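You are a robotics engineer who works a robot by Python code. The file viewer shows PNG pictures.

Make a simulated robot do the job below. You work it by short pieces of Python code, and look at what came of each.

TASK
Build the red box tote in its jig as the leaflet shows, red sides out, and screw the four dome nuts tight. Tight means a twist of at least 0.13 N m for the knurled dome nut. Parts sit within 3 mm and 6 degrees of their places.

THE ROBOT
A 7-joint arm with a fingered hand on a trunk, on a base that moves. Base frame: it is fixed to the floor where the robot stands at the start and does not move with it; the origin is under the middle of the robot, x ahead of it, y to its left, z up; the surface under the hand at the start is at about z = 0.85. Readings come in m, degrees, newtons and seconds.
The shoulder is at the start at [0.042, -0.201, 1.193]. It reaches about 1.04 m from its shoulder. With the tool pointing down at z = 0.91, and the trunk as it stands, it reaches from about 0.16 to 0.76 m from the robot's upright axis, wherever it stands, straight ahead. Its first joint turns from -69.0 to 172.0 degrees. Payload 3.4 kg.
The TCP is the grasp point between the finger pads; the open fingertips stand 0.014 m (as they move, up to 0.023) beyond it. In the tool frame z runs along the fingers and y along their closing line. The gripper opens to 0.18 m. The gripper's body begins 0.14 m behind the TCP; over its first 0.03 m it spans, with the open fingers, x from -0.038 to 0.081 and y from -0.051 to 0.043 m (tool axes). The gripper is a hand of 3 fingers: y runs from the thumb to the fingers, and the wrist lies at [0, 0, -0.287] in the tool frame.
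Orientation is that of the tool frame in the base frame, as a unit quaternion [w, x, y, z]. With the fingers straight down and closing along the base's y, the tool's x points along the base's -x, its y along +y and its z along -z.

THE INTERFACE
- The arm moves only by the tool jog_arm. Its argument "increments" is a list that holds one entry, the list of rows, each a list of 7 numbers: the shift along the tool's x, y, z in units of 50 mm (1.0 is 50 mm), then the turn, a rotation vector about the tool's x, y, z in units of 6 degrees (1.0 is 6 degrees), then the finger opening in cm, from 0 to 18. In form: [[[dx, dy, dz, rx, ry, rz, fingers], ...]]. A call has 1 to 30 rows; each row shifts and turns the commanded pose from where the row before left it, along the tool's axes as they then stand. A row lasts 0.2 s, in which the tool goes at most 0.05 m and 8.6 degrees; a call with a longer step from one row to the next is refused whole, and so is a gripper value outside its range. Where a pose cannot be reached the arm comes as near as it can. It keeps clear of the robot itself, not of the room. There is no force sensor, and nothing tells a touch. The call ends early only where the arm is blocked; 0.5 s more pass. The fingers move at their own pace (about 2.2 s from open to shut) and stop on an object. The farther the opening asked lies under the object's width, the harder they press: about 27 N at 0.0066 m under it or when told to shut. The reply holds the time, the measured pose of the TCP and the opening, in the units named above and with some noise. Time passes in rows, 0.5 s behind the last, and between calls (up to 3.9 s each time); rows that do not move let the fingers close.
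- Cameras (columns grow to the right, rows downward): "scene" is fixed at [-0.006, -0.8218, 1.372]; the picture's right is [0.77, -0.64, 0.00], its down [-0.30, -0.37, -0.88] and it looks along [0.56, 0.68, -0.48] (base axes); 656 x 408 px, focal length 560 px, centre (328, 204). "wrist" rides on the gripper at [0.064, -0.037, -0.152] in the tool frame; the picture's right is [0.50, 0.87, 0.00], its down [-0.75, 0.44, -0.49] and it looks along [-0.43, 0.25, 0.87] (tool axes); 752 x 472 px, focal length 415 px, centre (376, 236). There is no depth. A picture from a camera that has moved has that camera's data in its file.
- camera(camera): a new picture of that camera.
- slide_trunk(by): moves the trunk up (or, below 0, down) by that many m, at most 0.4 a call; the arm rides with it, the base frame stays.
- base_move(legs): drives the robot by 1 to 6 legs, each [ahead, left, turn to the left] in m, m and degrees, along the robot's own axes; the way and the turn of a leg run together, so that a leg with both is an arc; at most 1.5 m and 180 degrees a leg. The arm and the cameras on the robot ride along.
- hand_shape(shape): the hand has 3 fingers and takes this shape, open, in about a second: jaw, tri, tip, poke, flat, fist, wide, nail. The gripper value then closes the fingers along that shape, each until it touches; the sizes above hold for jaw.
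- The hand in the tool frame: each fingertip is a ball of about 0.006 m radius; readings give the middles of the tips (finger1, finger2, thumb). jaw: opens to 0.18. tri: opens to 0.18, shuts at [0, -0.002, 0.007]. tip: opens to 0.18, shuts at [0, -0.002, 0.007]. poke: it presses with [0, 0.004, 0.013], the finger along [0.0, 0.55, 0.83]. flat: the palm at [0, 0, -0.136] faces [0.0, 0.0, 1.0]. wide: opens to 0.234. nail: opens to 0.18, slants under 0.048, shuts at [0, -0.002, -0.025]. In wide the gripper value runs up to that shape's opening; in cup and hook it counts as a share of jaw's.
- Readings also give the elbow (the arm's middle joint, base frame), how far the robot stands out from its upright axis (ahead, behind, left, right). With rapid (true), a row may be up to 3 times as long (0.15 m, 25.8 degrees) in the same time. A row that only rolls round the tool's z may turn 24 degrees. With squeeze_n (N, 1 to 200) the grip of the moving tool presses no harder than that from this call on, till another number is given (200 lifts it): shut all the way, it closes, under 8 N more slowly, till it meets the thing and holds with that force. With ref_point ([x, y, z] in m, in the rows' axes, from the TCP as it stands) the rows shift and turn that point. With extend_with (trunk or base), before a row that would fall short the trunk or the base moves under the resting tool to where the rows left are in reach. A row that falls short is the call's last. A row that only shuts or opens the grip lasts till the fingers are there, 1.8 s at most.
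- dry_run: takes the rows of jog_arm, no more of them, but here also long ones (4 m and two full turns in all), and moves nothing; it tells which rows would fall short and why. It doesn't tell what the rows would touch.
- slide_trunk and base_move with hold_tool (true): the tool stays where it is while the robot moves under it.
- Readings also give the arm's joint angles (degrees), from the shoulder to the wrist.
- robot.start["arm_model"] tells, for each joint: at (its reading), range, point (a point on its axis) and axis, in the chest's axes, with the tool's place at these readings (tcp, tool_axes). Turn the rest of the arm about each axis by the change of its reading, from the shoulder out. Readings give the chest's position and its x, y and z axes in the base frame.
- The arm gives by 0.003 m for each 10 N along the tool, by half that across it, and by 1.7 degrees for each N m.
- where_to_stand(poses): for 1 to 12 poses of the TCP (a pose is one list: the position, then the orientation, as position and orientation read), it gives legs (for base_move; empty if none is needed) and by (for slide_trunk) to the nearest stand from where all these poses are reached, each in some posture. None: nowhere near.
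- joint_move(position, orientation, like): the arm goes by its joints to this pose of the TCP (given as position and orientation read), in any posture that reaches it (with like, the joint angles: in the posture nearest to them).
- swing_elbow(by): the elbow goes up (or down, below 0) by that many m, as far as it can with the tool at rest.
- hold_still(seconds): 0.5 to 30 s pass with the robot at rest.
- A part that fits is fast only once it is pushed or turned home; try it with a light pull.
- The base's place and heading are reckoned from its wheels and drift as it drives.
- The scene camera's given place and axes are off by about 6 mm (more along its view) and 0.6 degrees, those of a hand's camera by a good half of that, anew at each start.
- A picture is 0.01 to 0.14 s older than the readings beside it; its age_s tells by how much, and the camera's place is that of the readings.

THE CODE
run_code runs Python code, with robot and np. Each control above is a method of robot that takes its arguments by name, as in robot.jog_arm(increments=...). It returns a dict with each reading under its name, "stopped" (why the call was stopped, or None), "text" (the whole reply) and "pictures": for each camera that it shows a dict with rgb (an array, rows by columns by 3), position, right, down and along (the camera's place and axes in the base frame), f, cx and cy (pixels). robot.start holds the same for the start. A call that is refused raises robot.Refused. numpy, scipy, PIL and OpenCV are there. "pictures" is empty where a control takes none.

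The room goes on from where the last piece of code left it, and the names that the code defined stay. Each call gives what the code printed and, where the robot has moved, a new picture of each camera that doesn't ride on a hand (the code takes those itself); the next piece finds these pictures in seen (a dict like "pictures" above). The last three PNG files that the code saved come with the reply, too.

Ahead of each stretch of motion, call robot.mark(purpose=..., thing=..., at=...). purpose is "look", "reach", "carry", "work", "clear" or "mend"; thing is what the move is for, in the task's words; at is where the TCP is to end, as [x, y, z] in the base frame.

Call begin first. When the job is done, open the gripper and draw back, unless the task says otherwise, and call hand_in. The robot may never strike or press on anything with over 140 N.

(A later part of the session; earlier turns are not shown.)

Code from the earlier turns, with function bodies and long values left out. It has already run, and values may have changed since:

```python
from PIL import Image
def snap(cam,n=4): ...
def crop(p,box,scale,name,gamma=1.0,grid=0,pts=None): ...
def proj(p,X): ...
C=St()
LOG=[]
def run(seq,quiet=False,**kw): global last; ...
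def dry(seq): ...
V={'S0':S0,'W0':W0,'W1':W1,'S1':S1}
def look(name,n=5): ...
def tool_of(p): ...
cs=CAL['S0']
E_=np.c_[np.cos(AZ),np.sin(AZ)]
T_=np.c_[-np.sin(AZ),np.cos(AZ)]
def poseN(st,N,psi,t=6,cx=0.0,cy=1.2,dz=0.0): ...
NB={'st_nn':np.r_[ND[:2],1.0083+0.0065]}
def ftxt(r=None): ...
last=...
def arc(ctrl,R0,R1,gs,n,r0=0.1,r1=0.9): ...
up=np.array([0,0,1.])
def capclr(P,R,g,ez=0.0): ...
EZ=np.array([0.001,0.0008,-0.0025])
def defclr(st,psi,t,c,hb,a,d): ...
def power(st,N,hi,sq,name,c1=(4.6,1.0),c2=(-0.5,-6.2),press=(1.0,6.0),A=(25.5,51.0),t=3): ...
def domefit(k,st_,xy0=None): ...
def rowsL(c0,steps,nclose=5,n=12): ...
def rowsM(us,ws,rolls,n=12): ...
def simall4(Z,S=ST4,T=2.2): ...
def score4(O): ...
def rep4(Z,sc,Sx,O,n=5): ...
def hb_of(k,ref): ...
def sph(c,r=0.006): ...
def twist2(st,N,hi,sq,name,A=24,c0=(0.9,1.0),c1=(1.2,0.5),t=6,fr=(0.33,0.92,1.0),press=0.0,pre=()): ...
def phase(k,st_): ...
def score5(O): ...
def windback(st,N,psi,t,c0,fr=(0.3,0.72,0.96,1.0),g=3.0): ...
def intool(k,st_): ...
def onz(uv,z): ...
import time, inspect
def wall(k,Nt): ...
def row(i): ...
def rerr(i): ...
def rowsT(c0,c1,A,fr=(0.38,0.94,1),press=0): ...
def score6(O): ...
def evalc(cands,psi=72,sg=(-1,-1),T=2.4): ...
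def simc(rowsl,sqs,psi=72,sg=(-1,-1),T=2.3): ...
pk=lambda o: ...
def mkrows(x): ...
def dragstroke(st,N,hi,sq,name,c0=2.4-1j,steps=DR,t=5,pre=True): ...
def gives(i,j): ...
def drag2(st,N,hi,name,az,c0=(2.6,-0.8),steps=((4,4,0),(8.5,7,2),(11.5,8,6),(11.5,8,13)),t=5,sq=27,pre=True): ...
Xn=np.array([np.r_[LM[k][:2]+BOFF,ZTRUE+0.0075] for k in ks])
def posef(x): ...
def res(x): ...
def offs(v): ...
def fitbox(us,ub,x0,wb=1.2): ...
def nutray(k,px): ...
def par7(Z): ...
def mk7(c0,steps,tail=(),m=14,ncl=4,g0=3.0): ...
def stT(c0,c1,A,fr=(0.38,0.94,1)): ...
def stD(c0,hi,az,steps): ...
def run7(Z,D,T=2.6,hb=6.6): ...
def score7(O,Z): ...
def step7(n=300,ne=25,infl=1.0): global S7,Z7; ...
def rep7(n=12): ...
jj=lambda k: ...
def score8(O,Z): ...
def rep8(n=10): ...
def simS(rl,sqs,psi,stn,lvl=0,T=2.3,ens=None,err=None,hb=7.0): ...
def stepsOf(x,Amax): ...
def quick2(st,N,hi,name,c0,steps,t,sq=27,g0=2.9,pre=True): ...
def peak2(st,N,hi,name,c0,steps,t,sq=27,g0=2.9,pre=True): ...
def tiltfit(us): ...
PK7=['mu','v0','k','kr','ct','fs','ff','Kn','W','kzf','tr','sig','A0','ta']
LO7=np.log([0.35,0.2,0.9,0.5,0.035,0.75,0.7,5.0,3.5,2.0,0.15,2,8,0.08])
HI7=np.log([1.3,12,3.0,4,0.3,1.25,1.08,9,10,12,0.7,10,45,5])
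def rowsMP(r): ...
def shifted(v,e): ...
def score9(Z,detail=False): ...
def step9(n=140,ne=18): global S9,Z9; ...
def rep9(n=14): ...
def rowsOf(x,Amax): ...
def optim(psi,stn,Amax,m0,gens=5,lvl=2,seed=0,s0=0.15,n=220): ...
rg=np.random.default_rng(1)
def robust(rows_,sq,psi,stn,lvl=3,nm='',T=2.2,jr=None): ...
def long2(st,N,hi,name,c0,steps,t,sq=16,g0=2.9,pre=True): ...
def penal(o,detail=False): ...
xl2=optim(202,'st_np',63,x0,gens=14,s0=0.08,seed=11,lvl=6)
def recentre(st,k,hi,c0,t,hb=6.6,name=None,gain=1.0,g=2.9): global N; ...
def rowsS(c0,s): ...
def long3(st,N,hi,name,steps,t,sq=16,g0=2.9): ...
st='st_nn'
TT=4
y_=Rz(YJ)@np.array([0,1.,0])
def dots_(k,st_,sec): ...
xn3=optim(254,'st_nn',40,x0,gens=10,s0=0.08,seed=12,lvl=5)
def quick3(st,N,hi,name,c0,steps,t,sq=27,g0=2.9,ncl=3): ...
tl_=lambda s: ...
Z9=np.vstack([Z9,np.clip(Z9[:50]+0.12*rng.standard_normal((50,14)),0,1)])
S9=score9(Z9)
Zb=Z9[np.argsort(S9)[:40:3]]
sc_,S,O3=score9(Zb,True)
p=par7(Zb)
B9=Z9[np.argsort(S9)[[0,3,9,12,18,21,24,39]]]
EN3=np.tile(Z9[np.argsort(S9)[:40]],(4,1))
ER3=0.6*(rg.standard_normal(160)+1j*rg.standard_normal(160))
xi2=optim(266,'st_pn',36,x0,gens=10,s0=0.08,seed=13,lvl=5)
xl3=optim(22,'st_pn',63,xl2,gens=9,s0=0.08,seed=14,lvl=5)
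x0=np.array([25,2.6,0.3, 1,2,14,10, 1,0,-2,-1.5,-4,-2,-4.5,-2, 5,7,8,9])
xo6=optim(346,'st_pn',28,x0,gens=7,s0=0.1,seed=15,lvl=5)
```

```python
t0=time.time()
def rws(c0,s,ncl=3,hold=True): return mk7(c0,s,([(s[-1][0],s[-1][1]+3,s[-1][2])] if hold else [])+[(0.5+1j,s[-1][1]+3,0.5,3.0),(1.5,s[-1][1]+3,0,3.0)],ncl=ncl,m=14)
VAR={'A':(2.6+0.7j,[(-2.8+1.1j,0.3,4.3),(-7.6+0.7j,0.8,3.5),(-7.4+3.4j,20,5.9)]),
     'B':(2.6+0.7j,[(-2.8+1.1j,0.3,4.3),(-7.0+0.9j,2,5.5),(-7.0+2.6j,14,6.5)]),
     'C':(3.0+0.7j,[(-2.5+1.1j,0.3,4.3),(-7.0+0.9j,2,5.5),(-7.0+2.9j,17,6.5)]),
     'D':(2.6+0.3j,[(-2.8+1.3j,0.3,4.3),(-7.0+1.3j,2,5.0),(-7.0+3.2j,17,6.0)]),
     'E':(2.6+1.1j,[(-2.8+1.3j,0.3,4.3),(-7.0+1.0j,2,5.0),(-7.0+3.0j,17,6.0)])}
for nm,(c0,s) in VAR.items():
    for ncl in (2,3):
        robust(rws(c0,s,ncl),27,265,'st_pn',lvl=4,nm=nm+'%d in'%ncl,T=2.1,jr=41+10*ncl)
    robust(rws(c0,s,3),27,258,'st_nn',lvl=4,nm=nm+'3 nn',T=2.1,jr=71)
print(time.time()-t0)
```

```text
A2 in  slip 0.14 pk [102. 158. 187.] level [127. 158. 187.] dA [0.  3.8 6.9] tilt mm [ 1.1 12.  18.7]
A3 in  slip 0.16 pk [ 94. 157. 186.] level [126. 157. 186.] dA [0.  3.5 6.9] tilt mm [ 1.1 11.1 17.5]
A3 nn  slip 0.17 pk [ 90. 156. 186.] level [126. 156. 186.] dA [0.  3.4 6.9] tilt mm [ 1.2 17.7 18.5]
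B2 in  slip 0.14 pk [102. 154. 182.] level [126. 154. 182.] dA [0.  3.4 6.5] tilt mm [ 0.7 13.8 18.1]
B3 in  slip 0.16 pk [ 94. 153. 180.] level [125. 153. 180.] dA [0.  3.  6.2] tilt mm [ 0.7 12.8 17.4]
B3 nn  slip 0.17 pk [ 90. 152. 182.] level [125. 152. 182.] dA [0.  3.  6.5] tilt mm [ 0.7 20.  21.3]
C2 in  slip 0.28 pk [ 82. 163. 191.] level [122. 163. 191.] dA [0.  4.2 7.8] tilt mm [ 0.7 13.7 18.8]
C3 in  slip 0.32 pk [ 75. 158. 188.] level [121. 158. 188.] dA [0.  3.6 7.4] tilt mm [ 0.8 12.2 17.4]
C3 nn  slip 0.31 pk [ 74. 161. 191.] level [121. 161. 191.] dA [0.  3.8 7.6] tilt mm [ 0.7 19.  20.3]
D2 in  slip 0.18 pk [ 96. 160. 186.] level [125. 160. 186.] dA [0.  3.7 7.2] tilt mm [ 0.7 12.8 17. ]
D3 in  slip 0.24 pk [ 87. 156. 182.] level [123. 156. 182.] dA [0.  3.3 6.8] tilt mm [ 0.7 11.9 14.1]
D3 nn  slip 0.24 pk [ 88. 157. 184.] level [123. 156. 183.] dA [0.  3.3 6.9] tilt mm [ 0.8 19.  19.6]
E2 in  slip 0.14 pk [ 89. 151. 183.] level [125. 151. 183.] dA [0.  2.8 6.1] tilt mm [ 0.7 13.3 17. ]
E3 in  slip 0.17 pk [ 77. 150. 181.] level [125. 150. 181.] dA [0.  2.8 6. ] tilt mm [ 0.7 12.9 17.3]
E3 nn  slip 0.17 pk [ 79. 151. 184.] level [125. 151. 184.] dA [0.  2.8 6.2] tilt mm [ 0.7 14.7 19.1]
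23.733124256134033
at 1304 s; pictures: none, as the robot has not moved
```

```python
N=np.array([0.4144,-0.1227,1.0132]); NB[st]=N.copy()
windback(st,N,256,TT,(2.7,0.6),fr=(0.3,0.78,1.0),g=2.9); look('nn35',5); print(ftxt(),last['chest position']); q,Nt=intool('nn35',st); print(Nt)
SECT=((65,145),(195,285)); A_=[phase(k,st) for k in('nn30','nn33','nn35')]; Image.fromarray(np.vstack(A_)).save('a.png'); dots_('nn35',st,(-10,60)); dots_('nn35',st,(40,120))
```

```text
t1305.5 a [20.9 21.5 21.8] d [-0.3 -0.9  0.3] z [6.8 7.1 7.5] gap 29.0 [0.0239, 0.1696, 1.3169]
nut in tool [1.8 0.5 6.9] ez -0.9
[ 0.4141 -0.1236  1.0053]
nn30 psi 260 [ 0.4153 -0.1245  1.0069] ribs 7.7 0.079 outline 6.2 0.042
nn33 psi 254 [ 0.415  -0.1228  1.0067] ribs 5.2 0.056 outline 4.2 0.063
nn35 psi 256 [ 0.4141 -0.1236  1.0053] ribs 1.0 0.047 outline 14.1 0.042
nn35 dots (-10, 60) 0.6 0.097
nn35 dots (40, 120) 0.3 0.094
at 1305 s; pictures: scene, a.png
```

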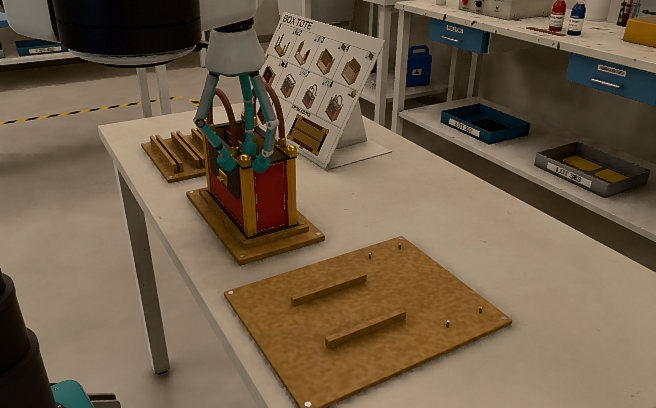

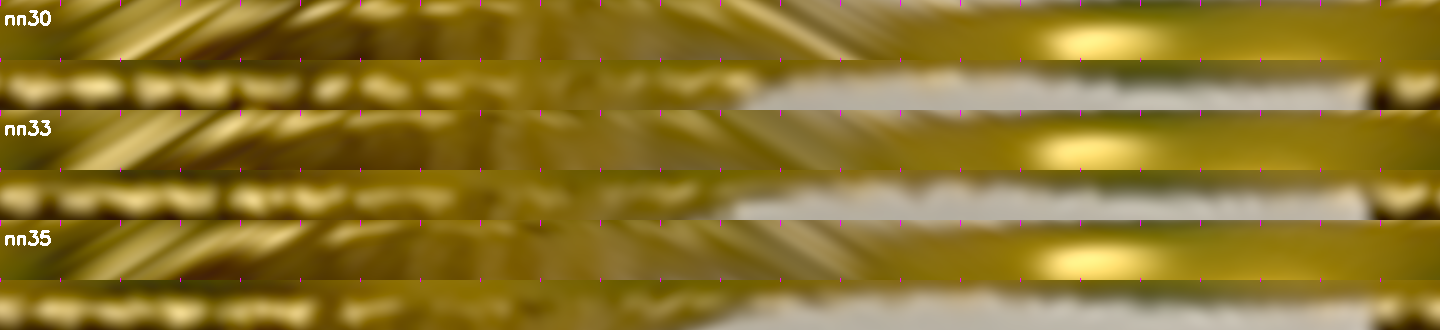

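```python
q,Nt=recentre(st,'nn35',256,2.8+0.6j,TT,hb=6.8,name='nn36')
```

```text
nut in tool [1.8 0.5 6.9] ez -0.9
nut in tool [2.5 0.2 7. ] ez -1.8
hb 5.9 t1305.9 a [20.9 21.5 21.8] d [-0.3 -0.9  0.3] z [6.8 7.1 7.5] gap 29.0
at 1306 s; pictures: scene
```

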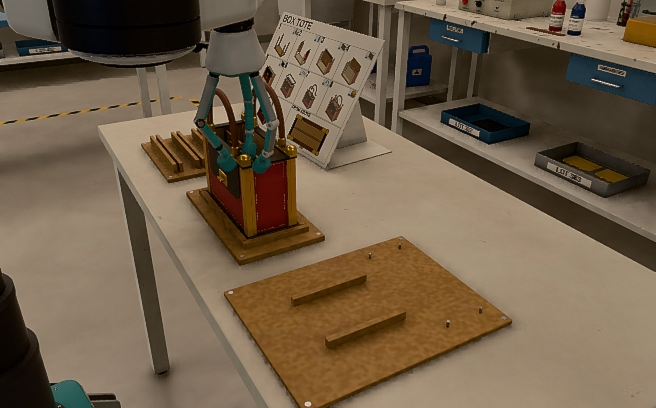

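```python
def quick4(st,N,hi,name,c0,q,steps,t,sq=27,g0=2.9,ncl=3):
    e=c0-(q[0]+1j*q[1]); P_=lambda c,A,p,g:poseN(st,N,hi-A,t,c.real,c.imag,dz=-p)+(g,); cl,Al,pl=steps[-1]; ee=lambda A:e*np.exp(-1j*np.radians(A))
    seq=[P_(c0,0.12*(i+1),0.1*(i+1),0) for i in range(ncl)]+[P_(c+ee(A),A,p,0) for c,A,p in steps]+[P_(cl+ee(Al),Al+3,pl,0),P_(0.5+1j,Al+3,0.5,g0),P_(1.5+0.4j,Al+3,0,g0)]
    robot.mark(purpose='work',thing='dome nut',at=[float(v) for v in seq[-1][0]]); t_=last['clock']
    run(seq,quiet=True,rapid=True,squeeze_n=sq); look(name,5); print(ftxt(),'dt %.1f'%(last['clock']-t_),last['chest position'])
    crop(V[name],(280,90,480,290),4,'w.png',gamma=0.7)
SA=[(-2.8+1.2j,0.6,4.0),(-7.4+1.0j,1.2,4.0),(-7.3+3.3j,19,5.7)]
quick4(st,N,256,'nn37',2.8+0.6j,q,SA,TT); print(intool('nn37',st))
SECT=((45,125),(185,275)); A_=[phase(k,st) for k in('nn34','nn35','nn37')]; Image.fromarray(np.vstack(A_)).save('a.png'); dots_('nn37',st,(-10,60))
```

```text
t1308.2 a [22.7 21.7 21.9] d [ 1.8 -0.2 -0.6] z [7.6 6.4 6.7] gap 33.1 dt 2.3 [0.024, 0.1698, 1.3169]
nut in tool [ 1.3 -0.5  7. ] ez -3.1
(array([ 1.2926, -0.4897,  6.9659]), array([ 0.4132, -0.1232,  1.0075]))
nn34 psi 222 [ 0.4138 -0.1226  1.0055] ribs 14.4 0.038 outline 14.4 0.065
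nn35 psi 256 [ 0.4141 -0.1236  1.0053] ribs 11.0 0.037 outline 13.5 0.041
nn37 psi 234 [ 0.4132 -0.1232  1.0075] ribs 6.1 0.017 outline 5.0 0.056
nn37 dots (-10, 60) 6.1 0.099
at 1308 s; pictures: scene, w.png, a.png
```

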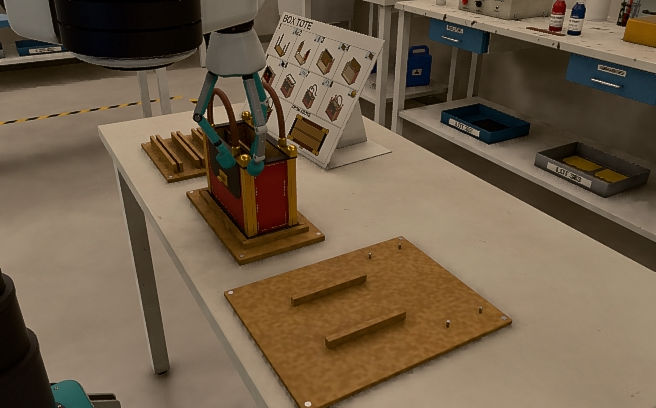

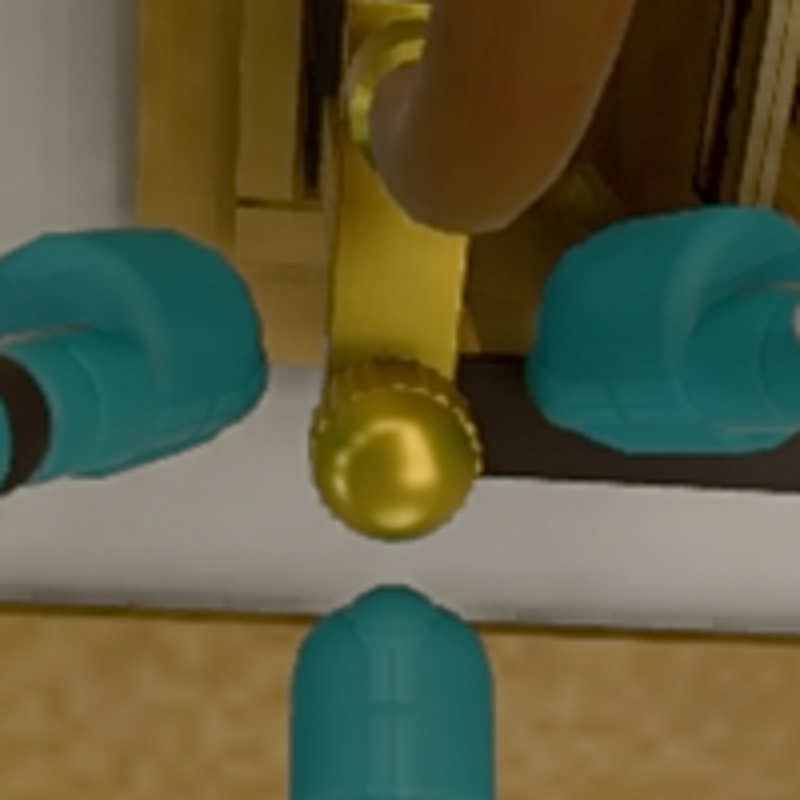

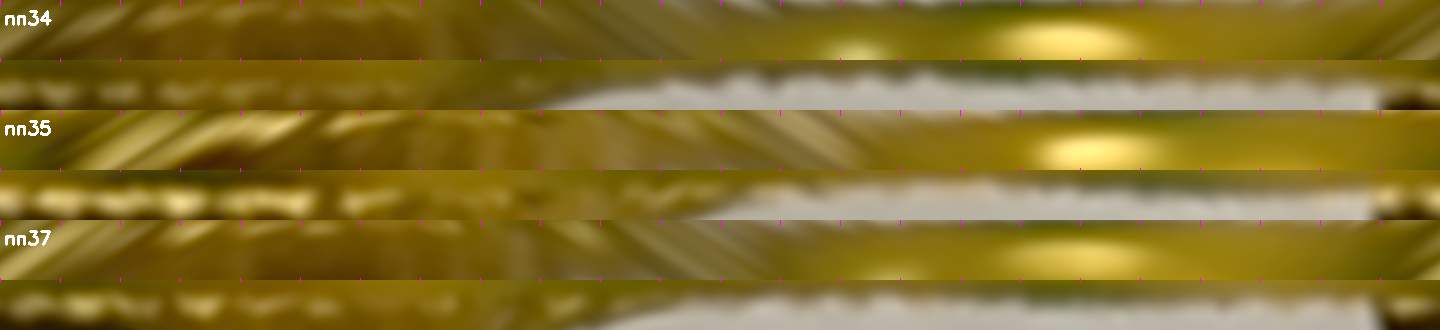

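```python
st='st_pn'; N=np.array([0.4945,-0.1376,1.0132]); TT=7
Pe,Re=poseN(st,N,264,TT,2.6,0.6); P0=C.P.copy()
ctrl=[P0,P0+up*0.042-y_*0.003,Pe+up*0.052-y_*0.016,Pe+up*0.022-y_*0.002,Pe]
seq=arc(ctrl,C.R,Re,2.9,12,r0=0.15,r1=0.85); cl_=np.array([capclr(P+EZ,R,g) for P,R,g in seq]); print(cl_.T); dry(seq)
assert cl_[:,2].min()>4 and cl_[:,1].min()>2
NB[st]=N.copy(); robot.mark(purpose='reach',thing='dome nut',at=[float(v) for v in Pe])
run(seq,quiet=True); look('pn30',5); print(ftxt()); q,Nt=intool('pn30',st); print(Nt)
TB0=60; SECT=((70,150),(235,335)); a=phase('pn30',st); Image.fromarray(a).save('a.png')
crop(V['pn30'],(280,90,480,290),4,'w.png',gamma=0.7); pass
```

```text
[[  9.9  15.5  23.1  30.6  34.6  30.2  25.7  19.1  11.8   6.2   3.2   1.3]
 [  5.8   6.1   9.2  16.2  26.   23.6  18.1  12.9   8.3   5.3   4.3   4.2]
 [ 19.7  21.8  21.4  18.5  12.7  10.8  10.7  10.    8.4   6.6   6.    5.7]
 [ 72.2  79.9  88.7  96.5 102.4 105.4 101.6  94.9  87.4  80.6  74.9  71.4]]
12 rows: every row is in reach
fingertips at the last pose, as now bent (base frame): [[0.51, -0.122, 1.013], [0.505, -0.159, 1.009], [0.474, -0.137, 1.014]]
t1311.0 a [21.1 22.1 20.9] d [-0.6  0.5 -0.1] z [6.9 8.1 7.6] gap 28.4
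nut in tool [3.1 1.8 6.9] ez -0.3
[ 0.4958 -0.1373  1.0047]
pn30 psi 264 [ 0.4958 -0.1373  1.0047] ribs 9.4 0.027 outline 13.8 0.113
at 1311 s; pictures: scene, a.png, w.png
```

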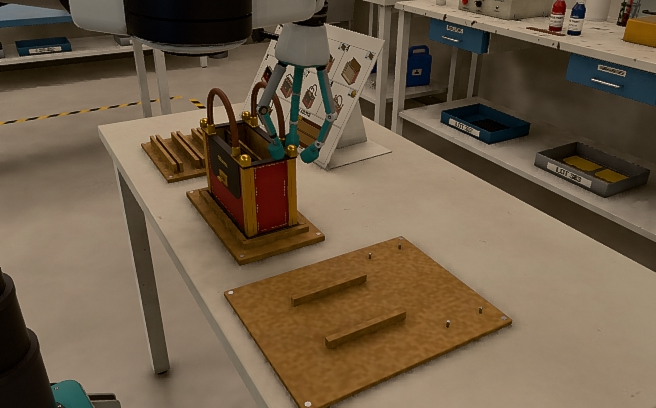

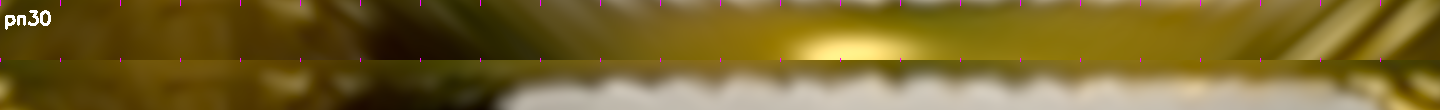

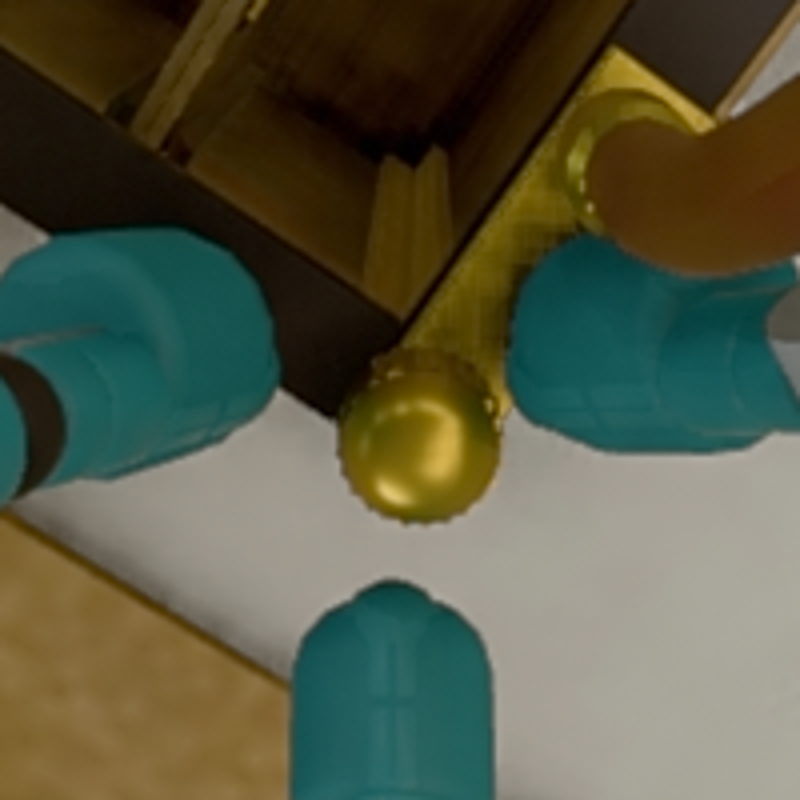

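```python
q,Nt=recentre(st,'pn30',263,2.4+0.2j,TT,hb=6.4,name='pn31'); phase('pn31',st); pass
```

```text
nut in tool [3.1 1.8 6.9] ez -0.3
nut in tool [1.8 0.2 6.9] ez 0.7
hb 7.5 t1311.8 a [18.8 22.1 20.9] d [-0.6  0.5 -0.1] z [5.8 8.1 7.6] gap 28.3
pn31 psi 263 [ 0.4957 -0.1379  1.0036] ribs 11.3 0.08 outline 13.7 0.098
at 1312 s; pictures: scene
```

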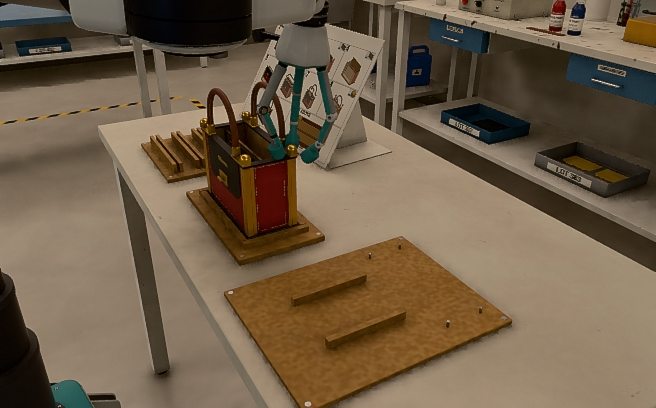

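```python
Image.fromarray(np.vstack([crop(V[k],(300,90,560,240),4,'w.png',gamma=0.6) for k in('pn30','pn31')])).save('w.png')
S3=snap('scene',4); crop(S3,(250,110,330,180),10,'a.png',gamma=0.7)
for k in('pn30','pn31'): print(k,V[k]['cmd'][0].round(4),tool_of(V[k])[0].round(4),V[k]['read']['position'],V[k]['read']['chest position'])
```

```text
pn30 [ 0.4941 -0.1408  1.02  ] [ 0.4951 -0.1396  1.0197] [0.4958, -0.1402, 1.0193] [0.025, 0.1693, 1.3224]
pn31 [ 0.4958 -0.1403  1.0178] [ 0.4961 -0.1393  1.0186] [0.4972, -0.1396, 1.0181] [0.0246, 0.1703, 1.3226]
at 1312 s; pictures: w.png, a.png
```

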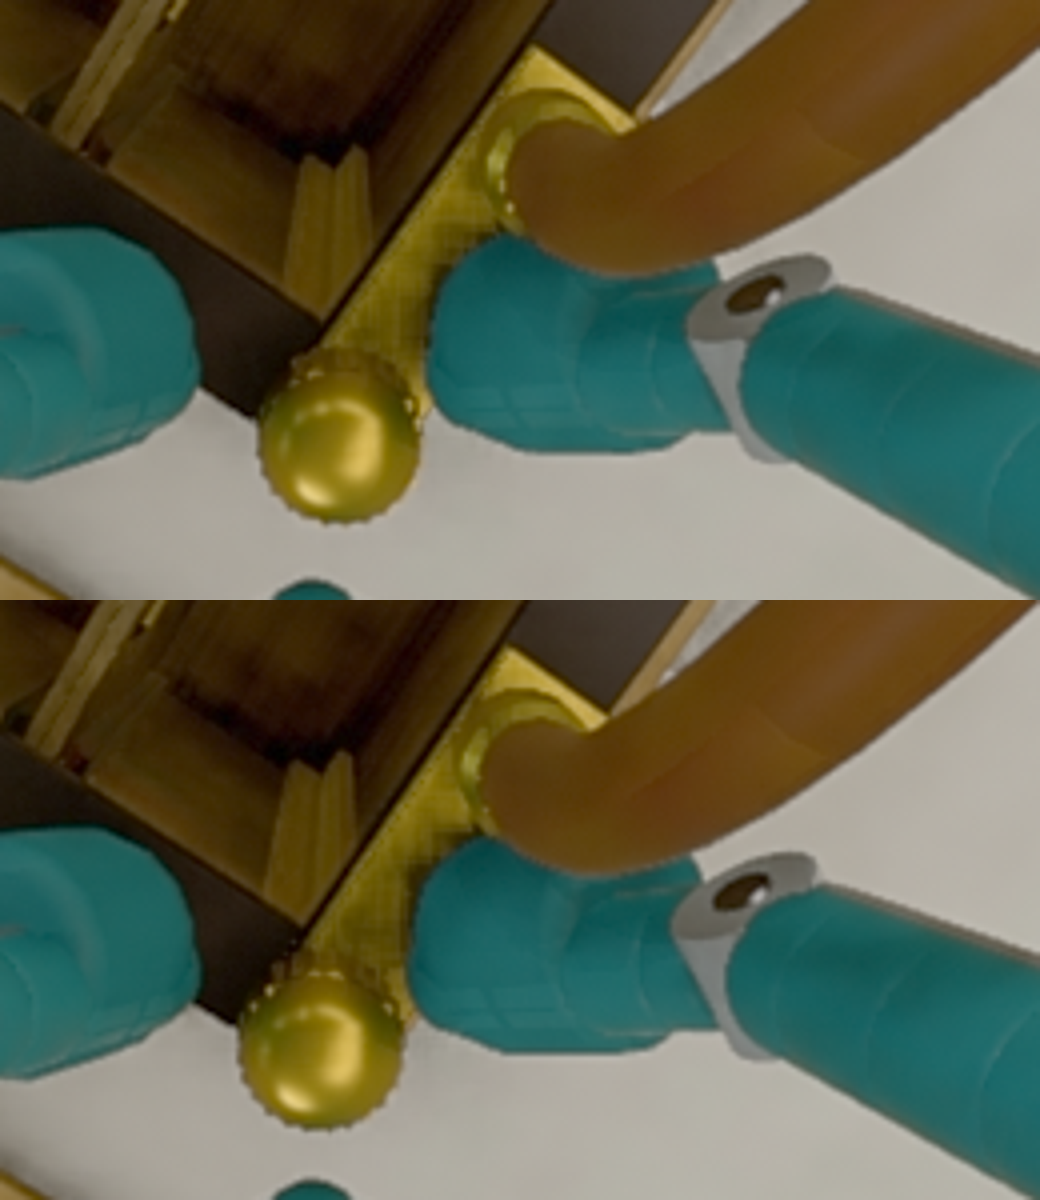

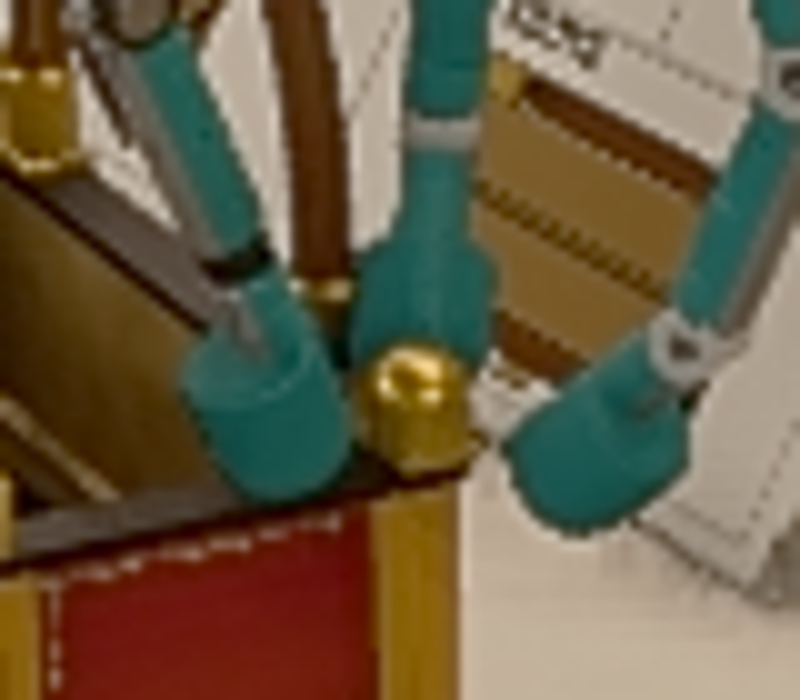

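```python
t0=time.time(); EN3s=EN3.copy(); EN3=EN3.copy(); iW=PK7.index('W'); EN3[80:,iW]=(np.log(5.0)-LO7[iW])/(HI7[iW]-LO7[iW]); iF=PK7.index('ff'); EN3[40:120,iF]=(np.log(0.95)-LO7[iF])/(HI7[iF]-LO7[iF])
def rob2(c0,s,psi,nm,ncl=2):
    o=simS([rws(c0,s,ncl)],[27],psi,'st_pn',2,T=2.0,ens=EN3,err=ER3)[:,0]; jr=41+10*ncl; oo=o[20:jr+2]; out=(oo[...,10].min(0)<-5); fw=(oo[...,5].max(0)>5)&~out
    print('%-22s'%nm,'out',out.reshape(4,40).mean(1).round(2),'fwd',fw.reshape(4,40).mean(1).round(2),'pk',np.median(o[:jr,:,0].max(0).reshape(4,40),1).round(0),'P>145 %.2f'%(o[:jr,:,0].max(0)>145).mean())
for c0 in (2.4+0.3j,2.2-0.3j,1.8-0.8j):
    for psi,s in ((263,[(-2.8+1.2j,0.6,4.0),(-7.4+1.0j,1.2,4.0),(-7.3+3.3j,19,5.7)]),(257,[(-2.8+1.5j,0.6,4.0),(-7.4+2.0j,1.2,4.5),(-7.2+4.0j,15,6)]),(257,[(-2.8+2.5j,0.6,4.0),(-7.4+3.2j,1.2,4.5),(-7.0+5.2j,15,6)])):
        rob2(c0,s,psi,'%s %d y%.1f'%(c0,psi,s[1][0].imag))
print(time.time()-t0)
```

```text
(2.4+0.3j) 263 y1.0    out [0.05 0.   0.   0.02] fwd [0.02 0.02 0.12 0.02] pk [150. 151. 142. 164.] P>145 0.57
(2.4+0.3j) 257 y2.0    out [0.02 0.   0.02 0.02] fwd [0.05 0.02 0.12 0.02] pk [150. 150. 141. 164.] P>145 0.56
(2.4+0.3j) 257 y3.2    out [0.05 0.   0.02 0.02] fwd [0.02 0.02 0.12 0.02] pk [152. 150. 140. 165.] P>145 0.55
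(2.2-0.3j) 263 y1.0    out [0.02 0.   0.02 0.02] fwd [0.1  0.08 0.05 0.05] pk [139. 148. 140. 155.] P>145 0.50
(2.2-0.3j) 257 y2.0    out [0.   0.   0.02 0.02] fwd [0.1  0.08 0.05 0.02] pk [141. 147. 139. 157.] P>145 0.50
(2.2-0.3j) 257 y3.2    out [0.   0.   0.   0.02] fwd [0.1  0.08 0.08 0.02] pk [142. 148. 142. 158.] P>145 0.51
(1.8-0.8j) 263 y1.0    out [0.   0.   0.02 0.  ] fwd [0.1  0.08 0.12 0.08] pk [126. 135. 128. 141.] P>145 0.34
(1.8-0.8j) 257 y2.0    out [0.   0.   0.02 0.02] fwd [0.1  0.08 0.12 0.05] pk [125. 134. 127. 140.] P>145 0.33
(1.8-0.8j) 257 y3.2    out [0.   0.   0.   0.02] fwd [0.1  0.08 0.12 0.05] pk [126. 134. 128. 141.] P>145 0.34
16.685346126556396
at 1312 s; pictures: none, as the robot has not moved
```

```python
TT=8; q,Nt=recentre(st,'pn31',257,2.6+0.0j,TT,hb=7.2,name='pn32'); phase('pn32',st); crop(V['pn32'],(280,90,480,290),4,'w.png',gamma=0.7); pass
```

```text
nut in tool [1.8 0.2 6.9] ez 0.7
nut in tool [ 1.9 -0.   6.9] ez 1.0
hb 7.4 t1312.6 a [20.5 22.1 20.9] d [-1.5  0.5 -0.1] z [7.4 8.1 7.6] gap 27.7
pn32 psi 257 [ 0.4956 -0.1386  1.0034] ribs 11.9 0.034 outline 13.0 0.122
at 1313 s; pictures: scene, w.png
```

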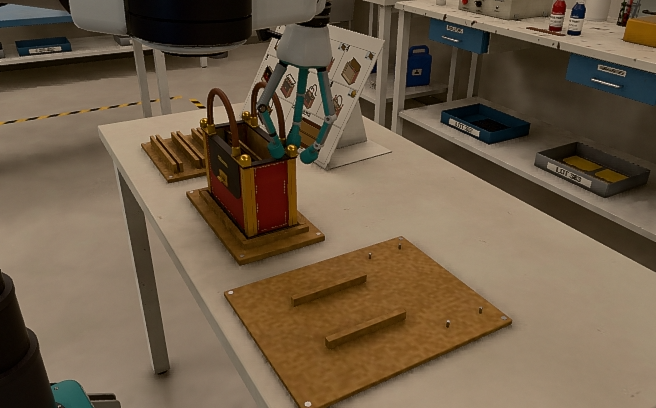

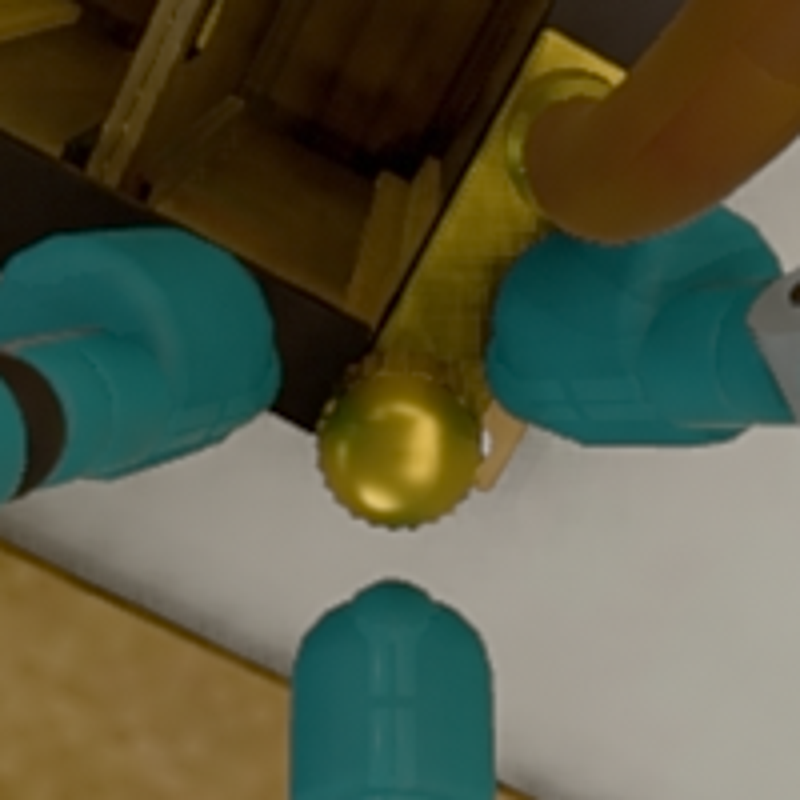

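```python
def quick5(st,N,hi,name,c0,steps,t,sq=27,g0=2.9,ncl=3,pre=True):
    P_=lambda c,A,p,g:poseN(st,N,hi-A,t,c.real,c.imag,dz=-p)+(g,); cl,Al,pl=steps[-1]
    seq=([P_(c0,0,0,g0)] if pre else [])+[P_(c0,0.12*(i+1),0.1*(i+1),0) for i in range(ncl)]+[P_(c,A,p,0) for c,A,p in steps]+[P_(cl,Al+3,pl,0),P_(0.5+1j,Al+3,0.5,g0),P_(1.5+0.4j,Al+3,0,g0)]
    robot.mark(purpose='work',thing='dome nut',at=[float(v) for v in seq[-1][0]]); t_=last['clock']
    run(seq,quiet=True,rapid=True,squeeze_n=sq); look(name,5); print(ftxt(),'dt %.1f'%(last['clock']-t_),last['chest position'])
    crop(V[name],(280,90,480,290),4,'w.png',gamma=0.7)
SB=[(-2.8+1.7j,0.6,4.0),(-7.4+2.2j,1.2,4.3),(-7.2+4.2j,16,5.7)]
N=np.r_[Nt[:2],1.0100]; NB[st]=N.copy()
quick5(st,N,257,'pn33',2.6+0.0j,SB,TT); print(intool('pn33',st))
SECT=((60,130),(225,325)); A_=[phase(k,st) for k in('pn31','pn32','pn33')]; Image.fromarray(np.vstack(A_)).save('a.png')
```

```text
t1315.4 a [20.2 20.8 19.3] d [-0.6 -0.   0.1] z [6.5 7.4 6.9] gap 29.2 dt 2.8 [0.0246, 0.1702, 1.3216]
nut in tool [ 1.1 -1.5  7.2] ez -2.6
(array([ 1.0904, -1.4554,  7.2173]), array([ 0.4938, -0.1379,  1.007 ]))
pn31 psi 263 [ 0.4957 -0.1379  1.0036] ribs 10.9 0.045 outline 13.4 0.101
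pn32 psi 257 [ 0.4956 -0.1386  1.0034] ribs 14.3 0.023 outline 12.9 0.12
pn33 psi 238 [ 0.4938 -0.1379  1.007 ] ribs 9.3 0.008 outline 9.9 0.1
at 1315 s; pictures: scene, w.png, a.png
```

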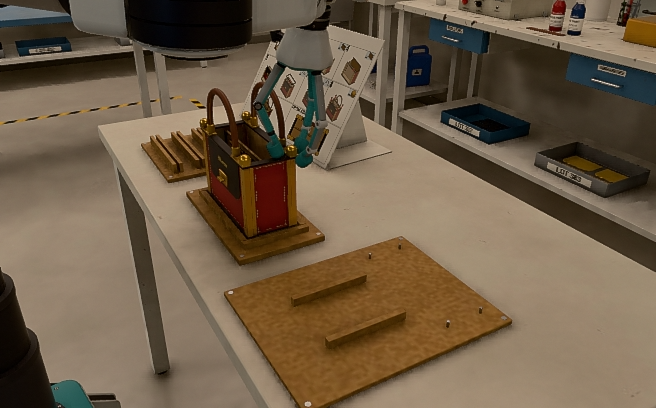

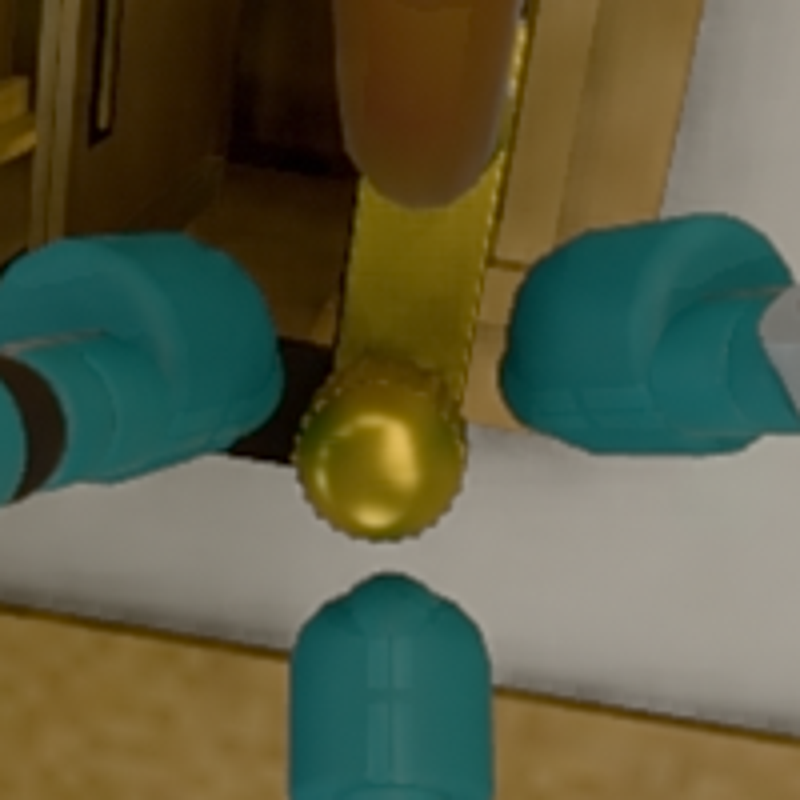

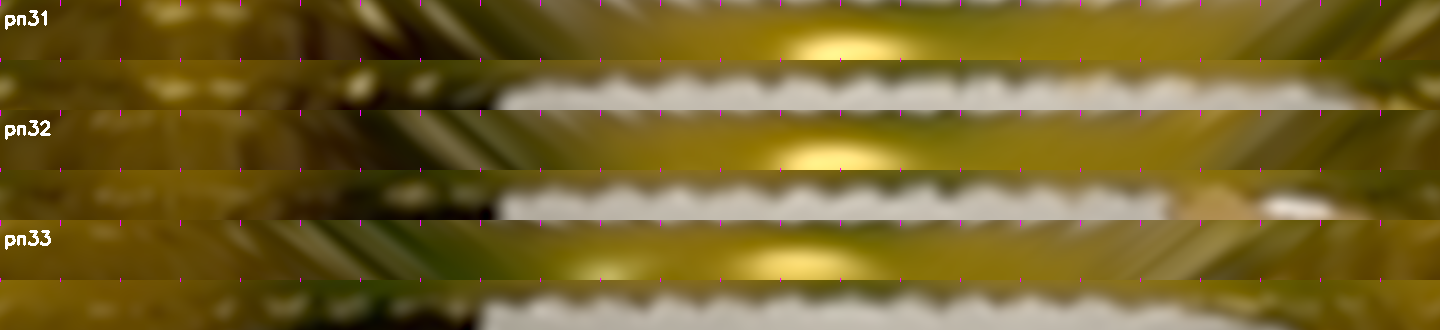

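```python
N=np.array([0.4942,-0.1380,1.0132]); NB[st]=N.copy()
windback(st,N,257,TT,(2.7,0.2),fr=(0.35,0.85,1.0),g=2.9); look('pn34',5); print(ftxt(),last['chest position']); q,Nt=intool('pn34',st); print(Nt,'hb %.1f'%((N[2]-Nt[2])*1000)); phase('pn34',st); pass
```

```text
t1316.6 a [20.8 20.8 20.7] d [ 0.1 -0.   0.3] z [6.8 7.4 6.4] gap 30.5 [0.0248, 0.1702, 1.322]
nut in tool [2.1 0.5 6.9] ez -2.6
[ 0.4944 -0.1387  1.0069] hb 6.3
pn34 psi 257 [ 0.4944 -0.1387  1.0069] ribs 10.2 0.054 outline 10.5 0.118
at 1317 s; pictures: scene
```

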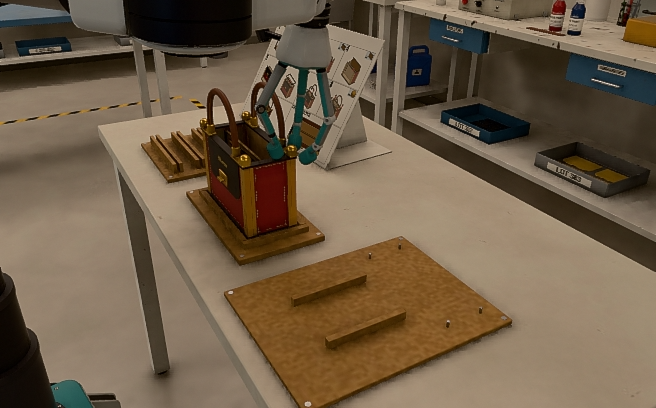

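```python
def peak5(st,N,hi,name,c0,steps,t,sq=27,g0=2.9,ncl=3,pre=True):
    P_=lambda c,A,p,g:poseN(st,N,hi-A,t,c.real,c.imag,dz=-p)+(g,); cl,Al,pl=steps[-1]; ch0=np.array(last['chest position'])
    seq=([P_(c0,0,0,g0)] if pre else [])+[P_(c0,0.12*(i+1),0.1*(i+1),0) for i in range(ncl)]+[P_(c,A,p,0) for c,A,p in steps]
    robot.mark(purpose='work',thing='dome nut',at=[float(v) for v in seq[-1][0]]); t_=last['clock']
    run(seq,quiet=True,rapid=True,squeeze_n=sq); i=len(LOG)-1; r=last
    ft=np.array(last['fingertips'])*1000; d=(ft[:,:2]*T_).sum(1); a=(ft[:,:2]*E_).sum(1); ok=d.max()<6.5 and d.min()>-8.5 and a.mean()>6.5 and a.min()>1
    if ok: run([P_(0.3+1j,Al,0.5,g0),P_(1.5+0.4j,Al,0,g0)],quiet=True); look(name,5); print(ftxt())
    else: print('grip is off: not opening'); look(name,1)
    print(row(i),'z',ft[:,2].round(1),'dt %.1f'%(r['clock']-t_),'lean',((np.array(r['chest position'])-ch0)*1000).round(1),'give',rerr(i)[1].round(1))
    crop(V[name],(280,90,480,290),4,'w.png',gamma=0.7); return ok
N=np.r_[Nt[:2],1.0134]; NB[st]=N.copy()
ok=peak5(st,N,257,'pn35',2.7+0.0j,SB,TT)
if ok: print(intool('pn35',st)); A_=[phase(k,st) for k in('pn33','pn34','pn35')]; Image.fromarray(np.vstack(A_)).save('a.png')
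```

```text
grip is off: not opening
485 t1318.5 xy(495,-131) psi241 g0.0 a[8.8 5.5 8.5] d[ 8.   2.7 -0.4] sum10.3 c[4.4 0.8] R10.5 z [2.  5.3 5.5] dt 1.9 lean [-1.5 -4.6  0.3] give [-5.   1.4 -1.5]
at 1319 s; pictures: scene, w.png
```

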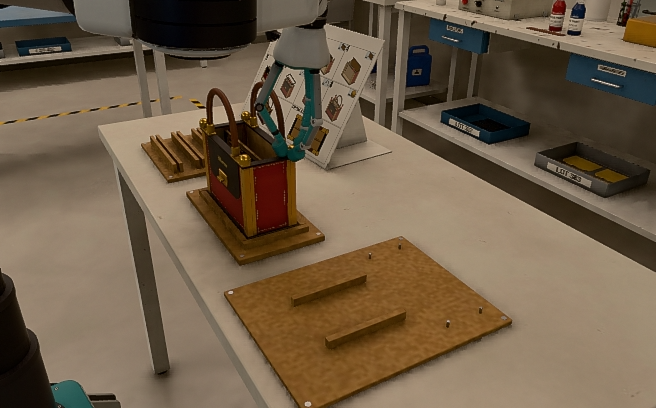

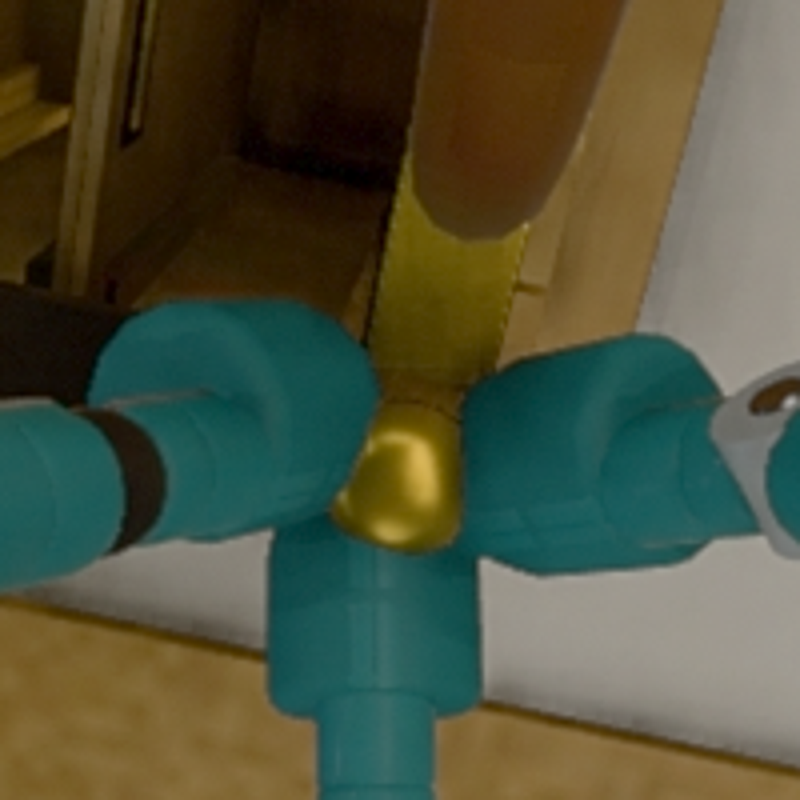

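```python
look('pn35b',2); Image.fromarray(np.hstack([crop(V[k],(290,120,480,290),3.5,'w.png',gamma=0.7) for k in('pn35','pn35b')])).save('w.png')
S3=snap('scene',3); crop(S3,(170,55,340,275),4,'a.png',gamma=0.7,pts=proj(cs,Xn)); print((C.R.T@(tool_of(V['pn35b'])[0]-C.P)*1000).round(1))
```

```text
[-4.6  3.5  0. ]
at 1319 s; pictures: w.png, a.png
```

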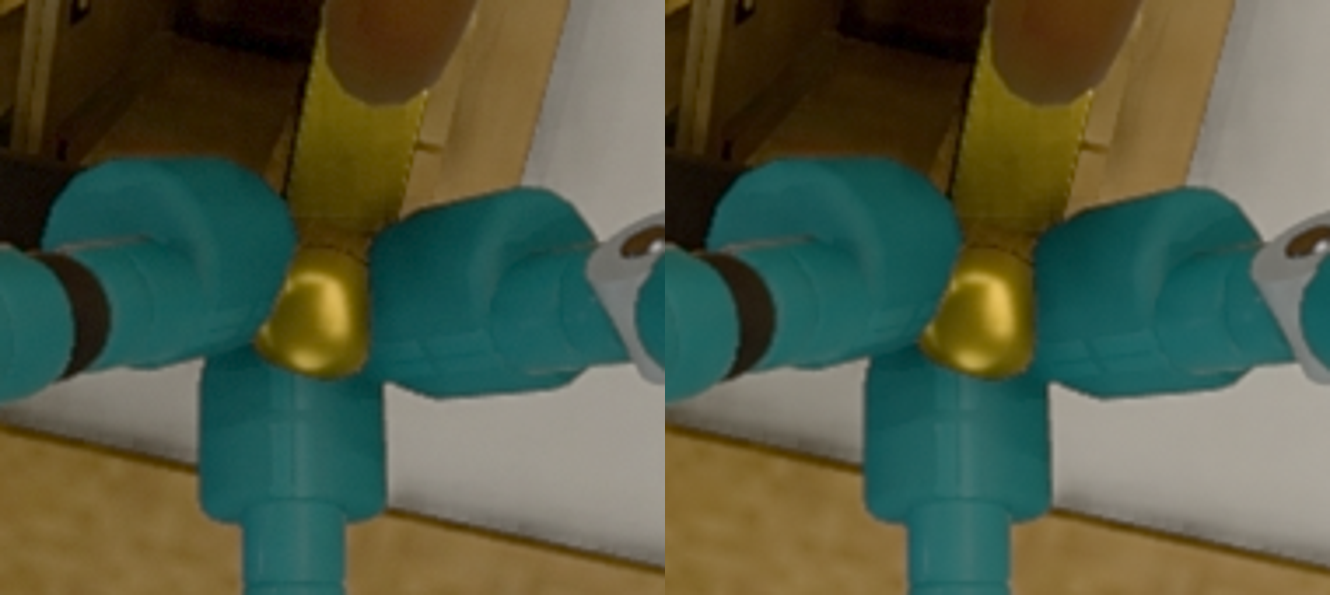

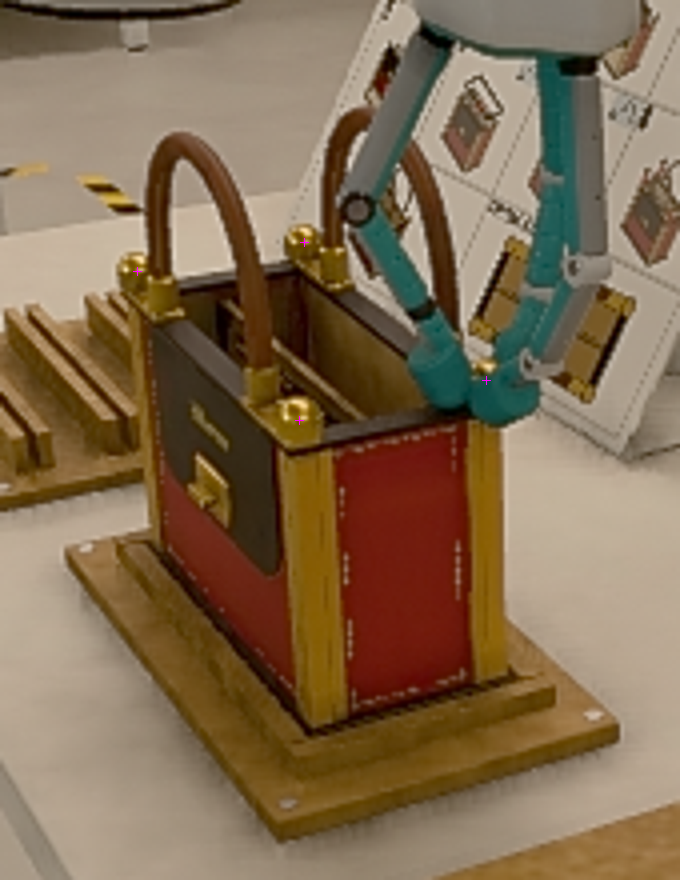

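```python
import time
seq=[poseN(st,N,241,TT,0.3,1.0,dz=-0.5)+(2.9,), poseN(st,N,241,TT,1.5,0.4)+(2.9,)]
robot.mark(purpose='clear',thing='dome nut',at=[float(v) for v in seq[-1][0]])
run(seq,quiet=True)
look('pn40',5); print(ftxt()); q,Nt=intool('pn40',st); phase('pn40',st); phase('pn33',st); phase('pn34',st)
crop(V['pn40'],(280,90,480,290),4,'w.png',gamma=0.7)
```

```text
t1319.6 a [21.2 19.5 18.4] d [3.2 1.1 0.5] z [6.3 5.5 6.4] gap 32.2
nut in tool [1.6 0.4 7. ] ez -0.8
pn40 psi 241 [ 0.4944 -0.1386  1.0052] ribs 0.1 0.007 outline 5.8 0.109
pn33 psi 238 [ 0.4938 -0.138   1.007 ] ribs 9.3 0.008 outline 10.0 0.1
pn34 psi 257 [ 0.4944 -0.1387  1.0069] ribs 10.2 0.053 outline 10.5 0.118
at 1320 s; pictures: scene, w.png
```

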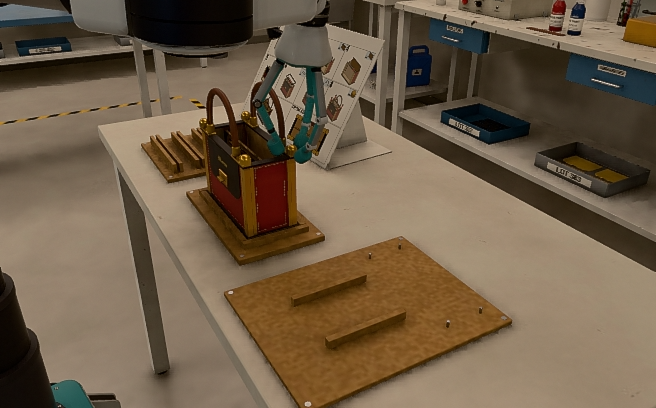

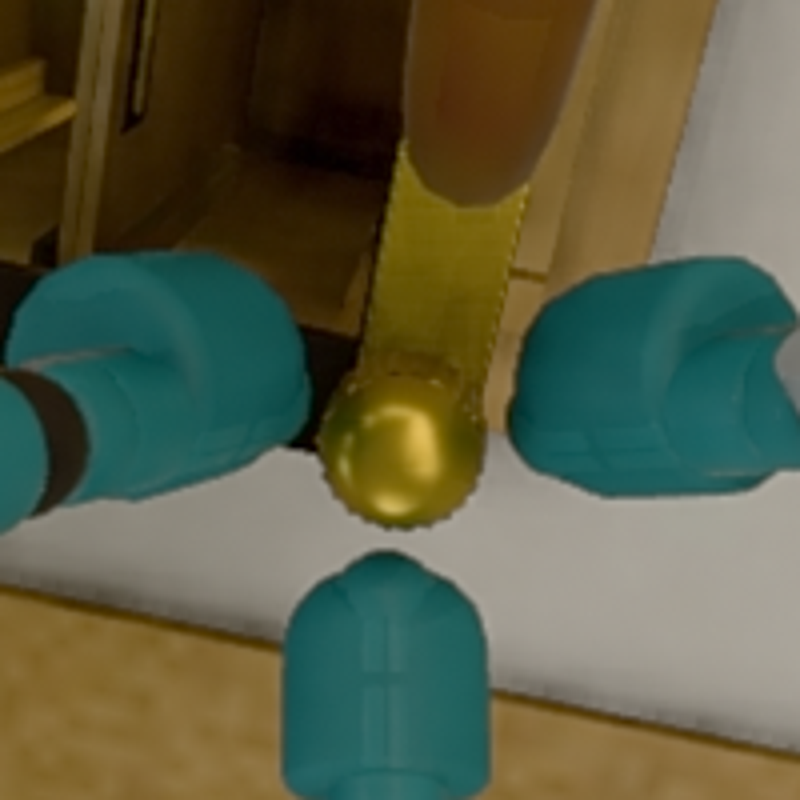

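```python
NB[st]=N.copy()
windback(st,N,257,TT,(2.6,0.0),fr=(0.6,1.0),g=2.9)
look('pn41',5); print(ftxt()); q,Nt=intool('pn41',st); print('hb %.1f'%((N[2]-Nt[2])*1000)); phase('pn41',st)
crop(V['pn41'],(280,90,480,290),4,'w.png',gamma=0.7)
```

```text
t1320.7 a [21.2 20.9 20.9] d [ 0.3 -0.3 -0.4] z [6.6 7.3 6.8] gap 30.5
nut in tool [3.3 0.5 7. ] ez -0.6
hb 8.4
pn41 psi 257 [ 0.495  -0.1381  1.005 ] ribs 7.9 0.01 outline 6.2 0.116
at 1321 s; pictures: scene, w.png
```

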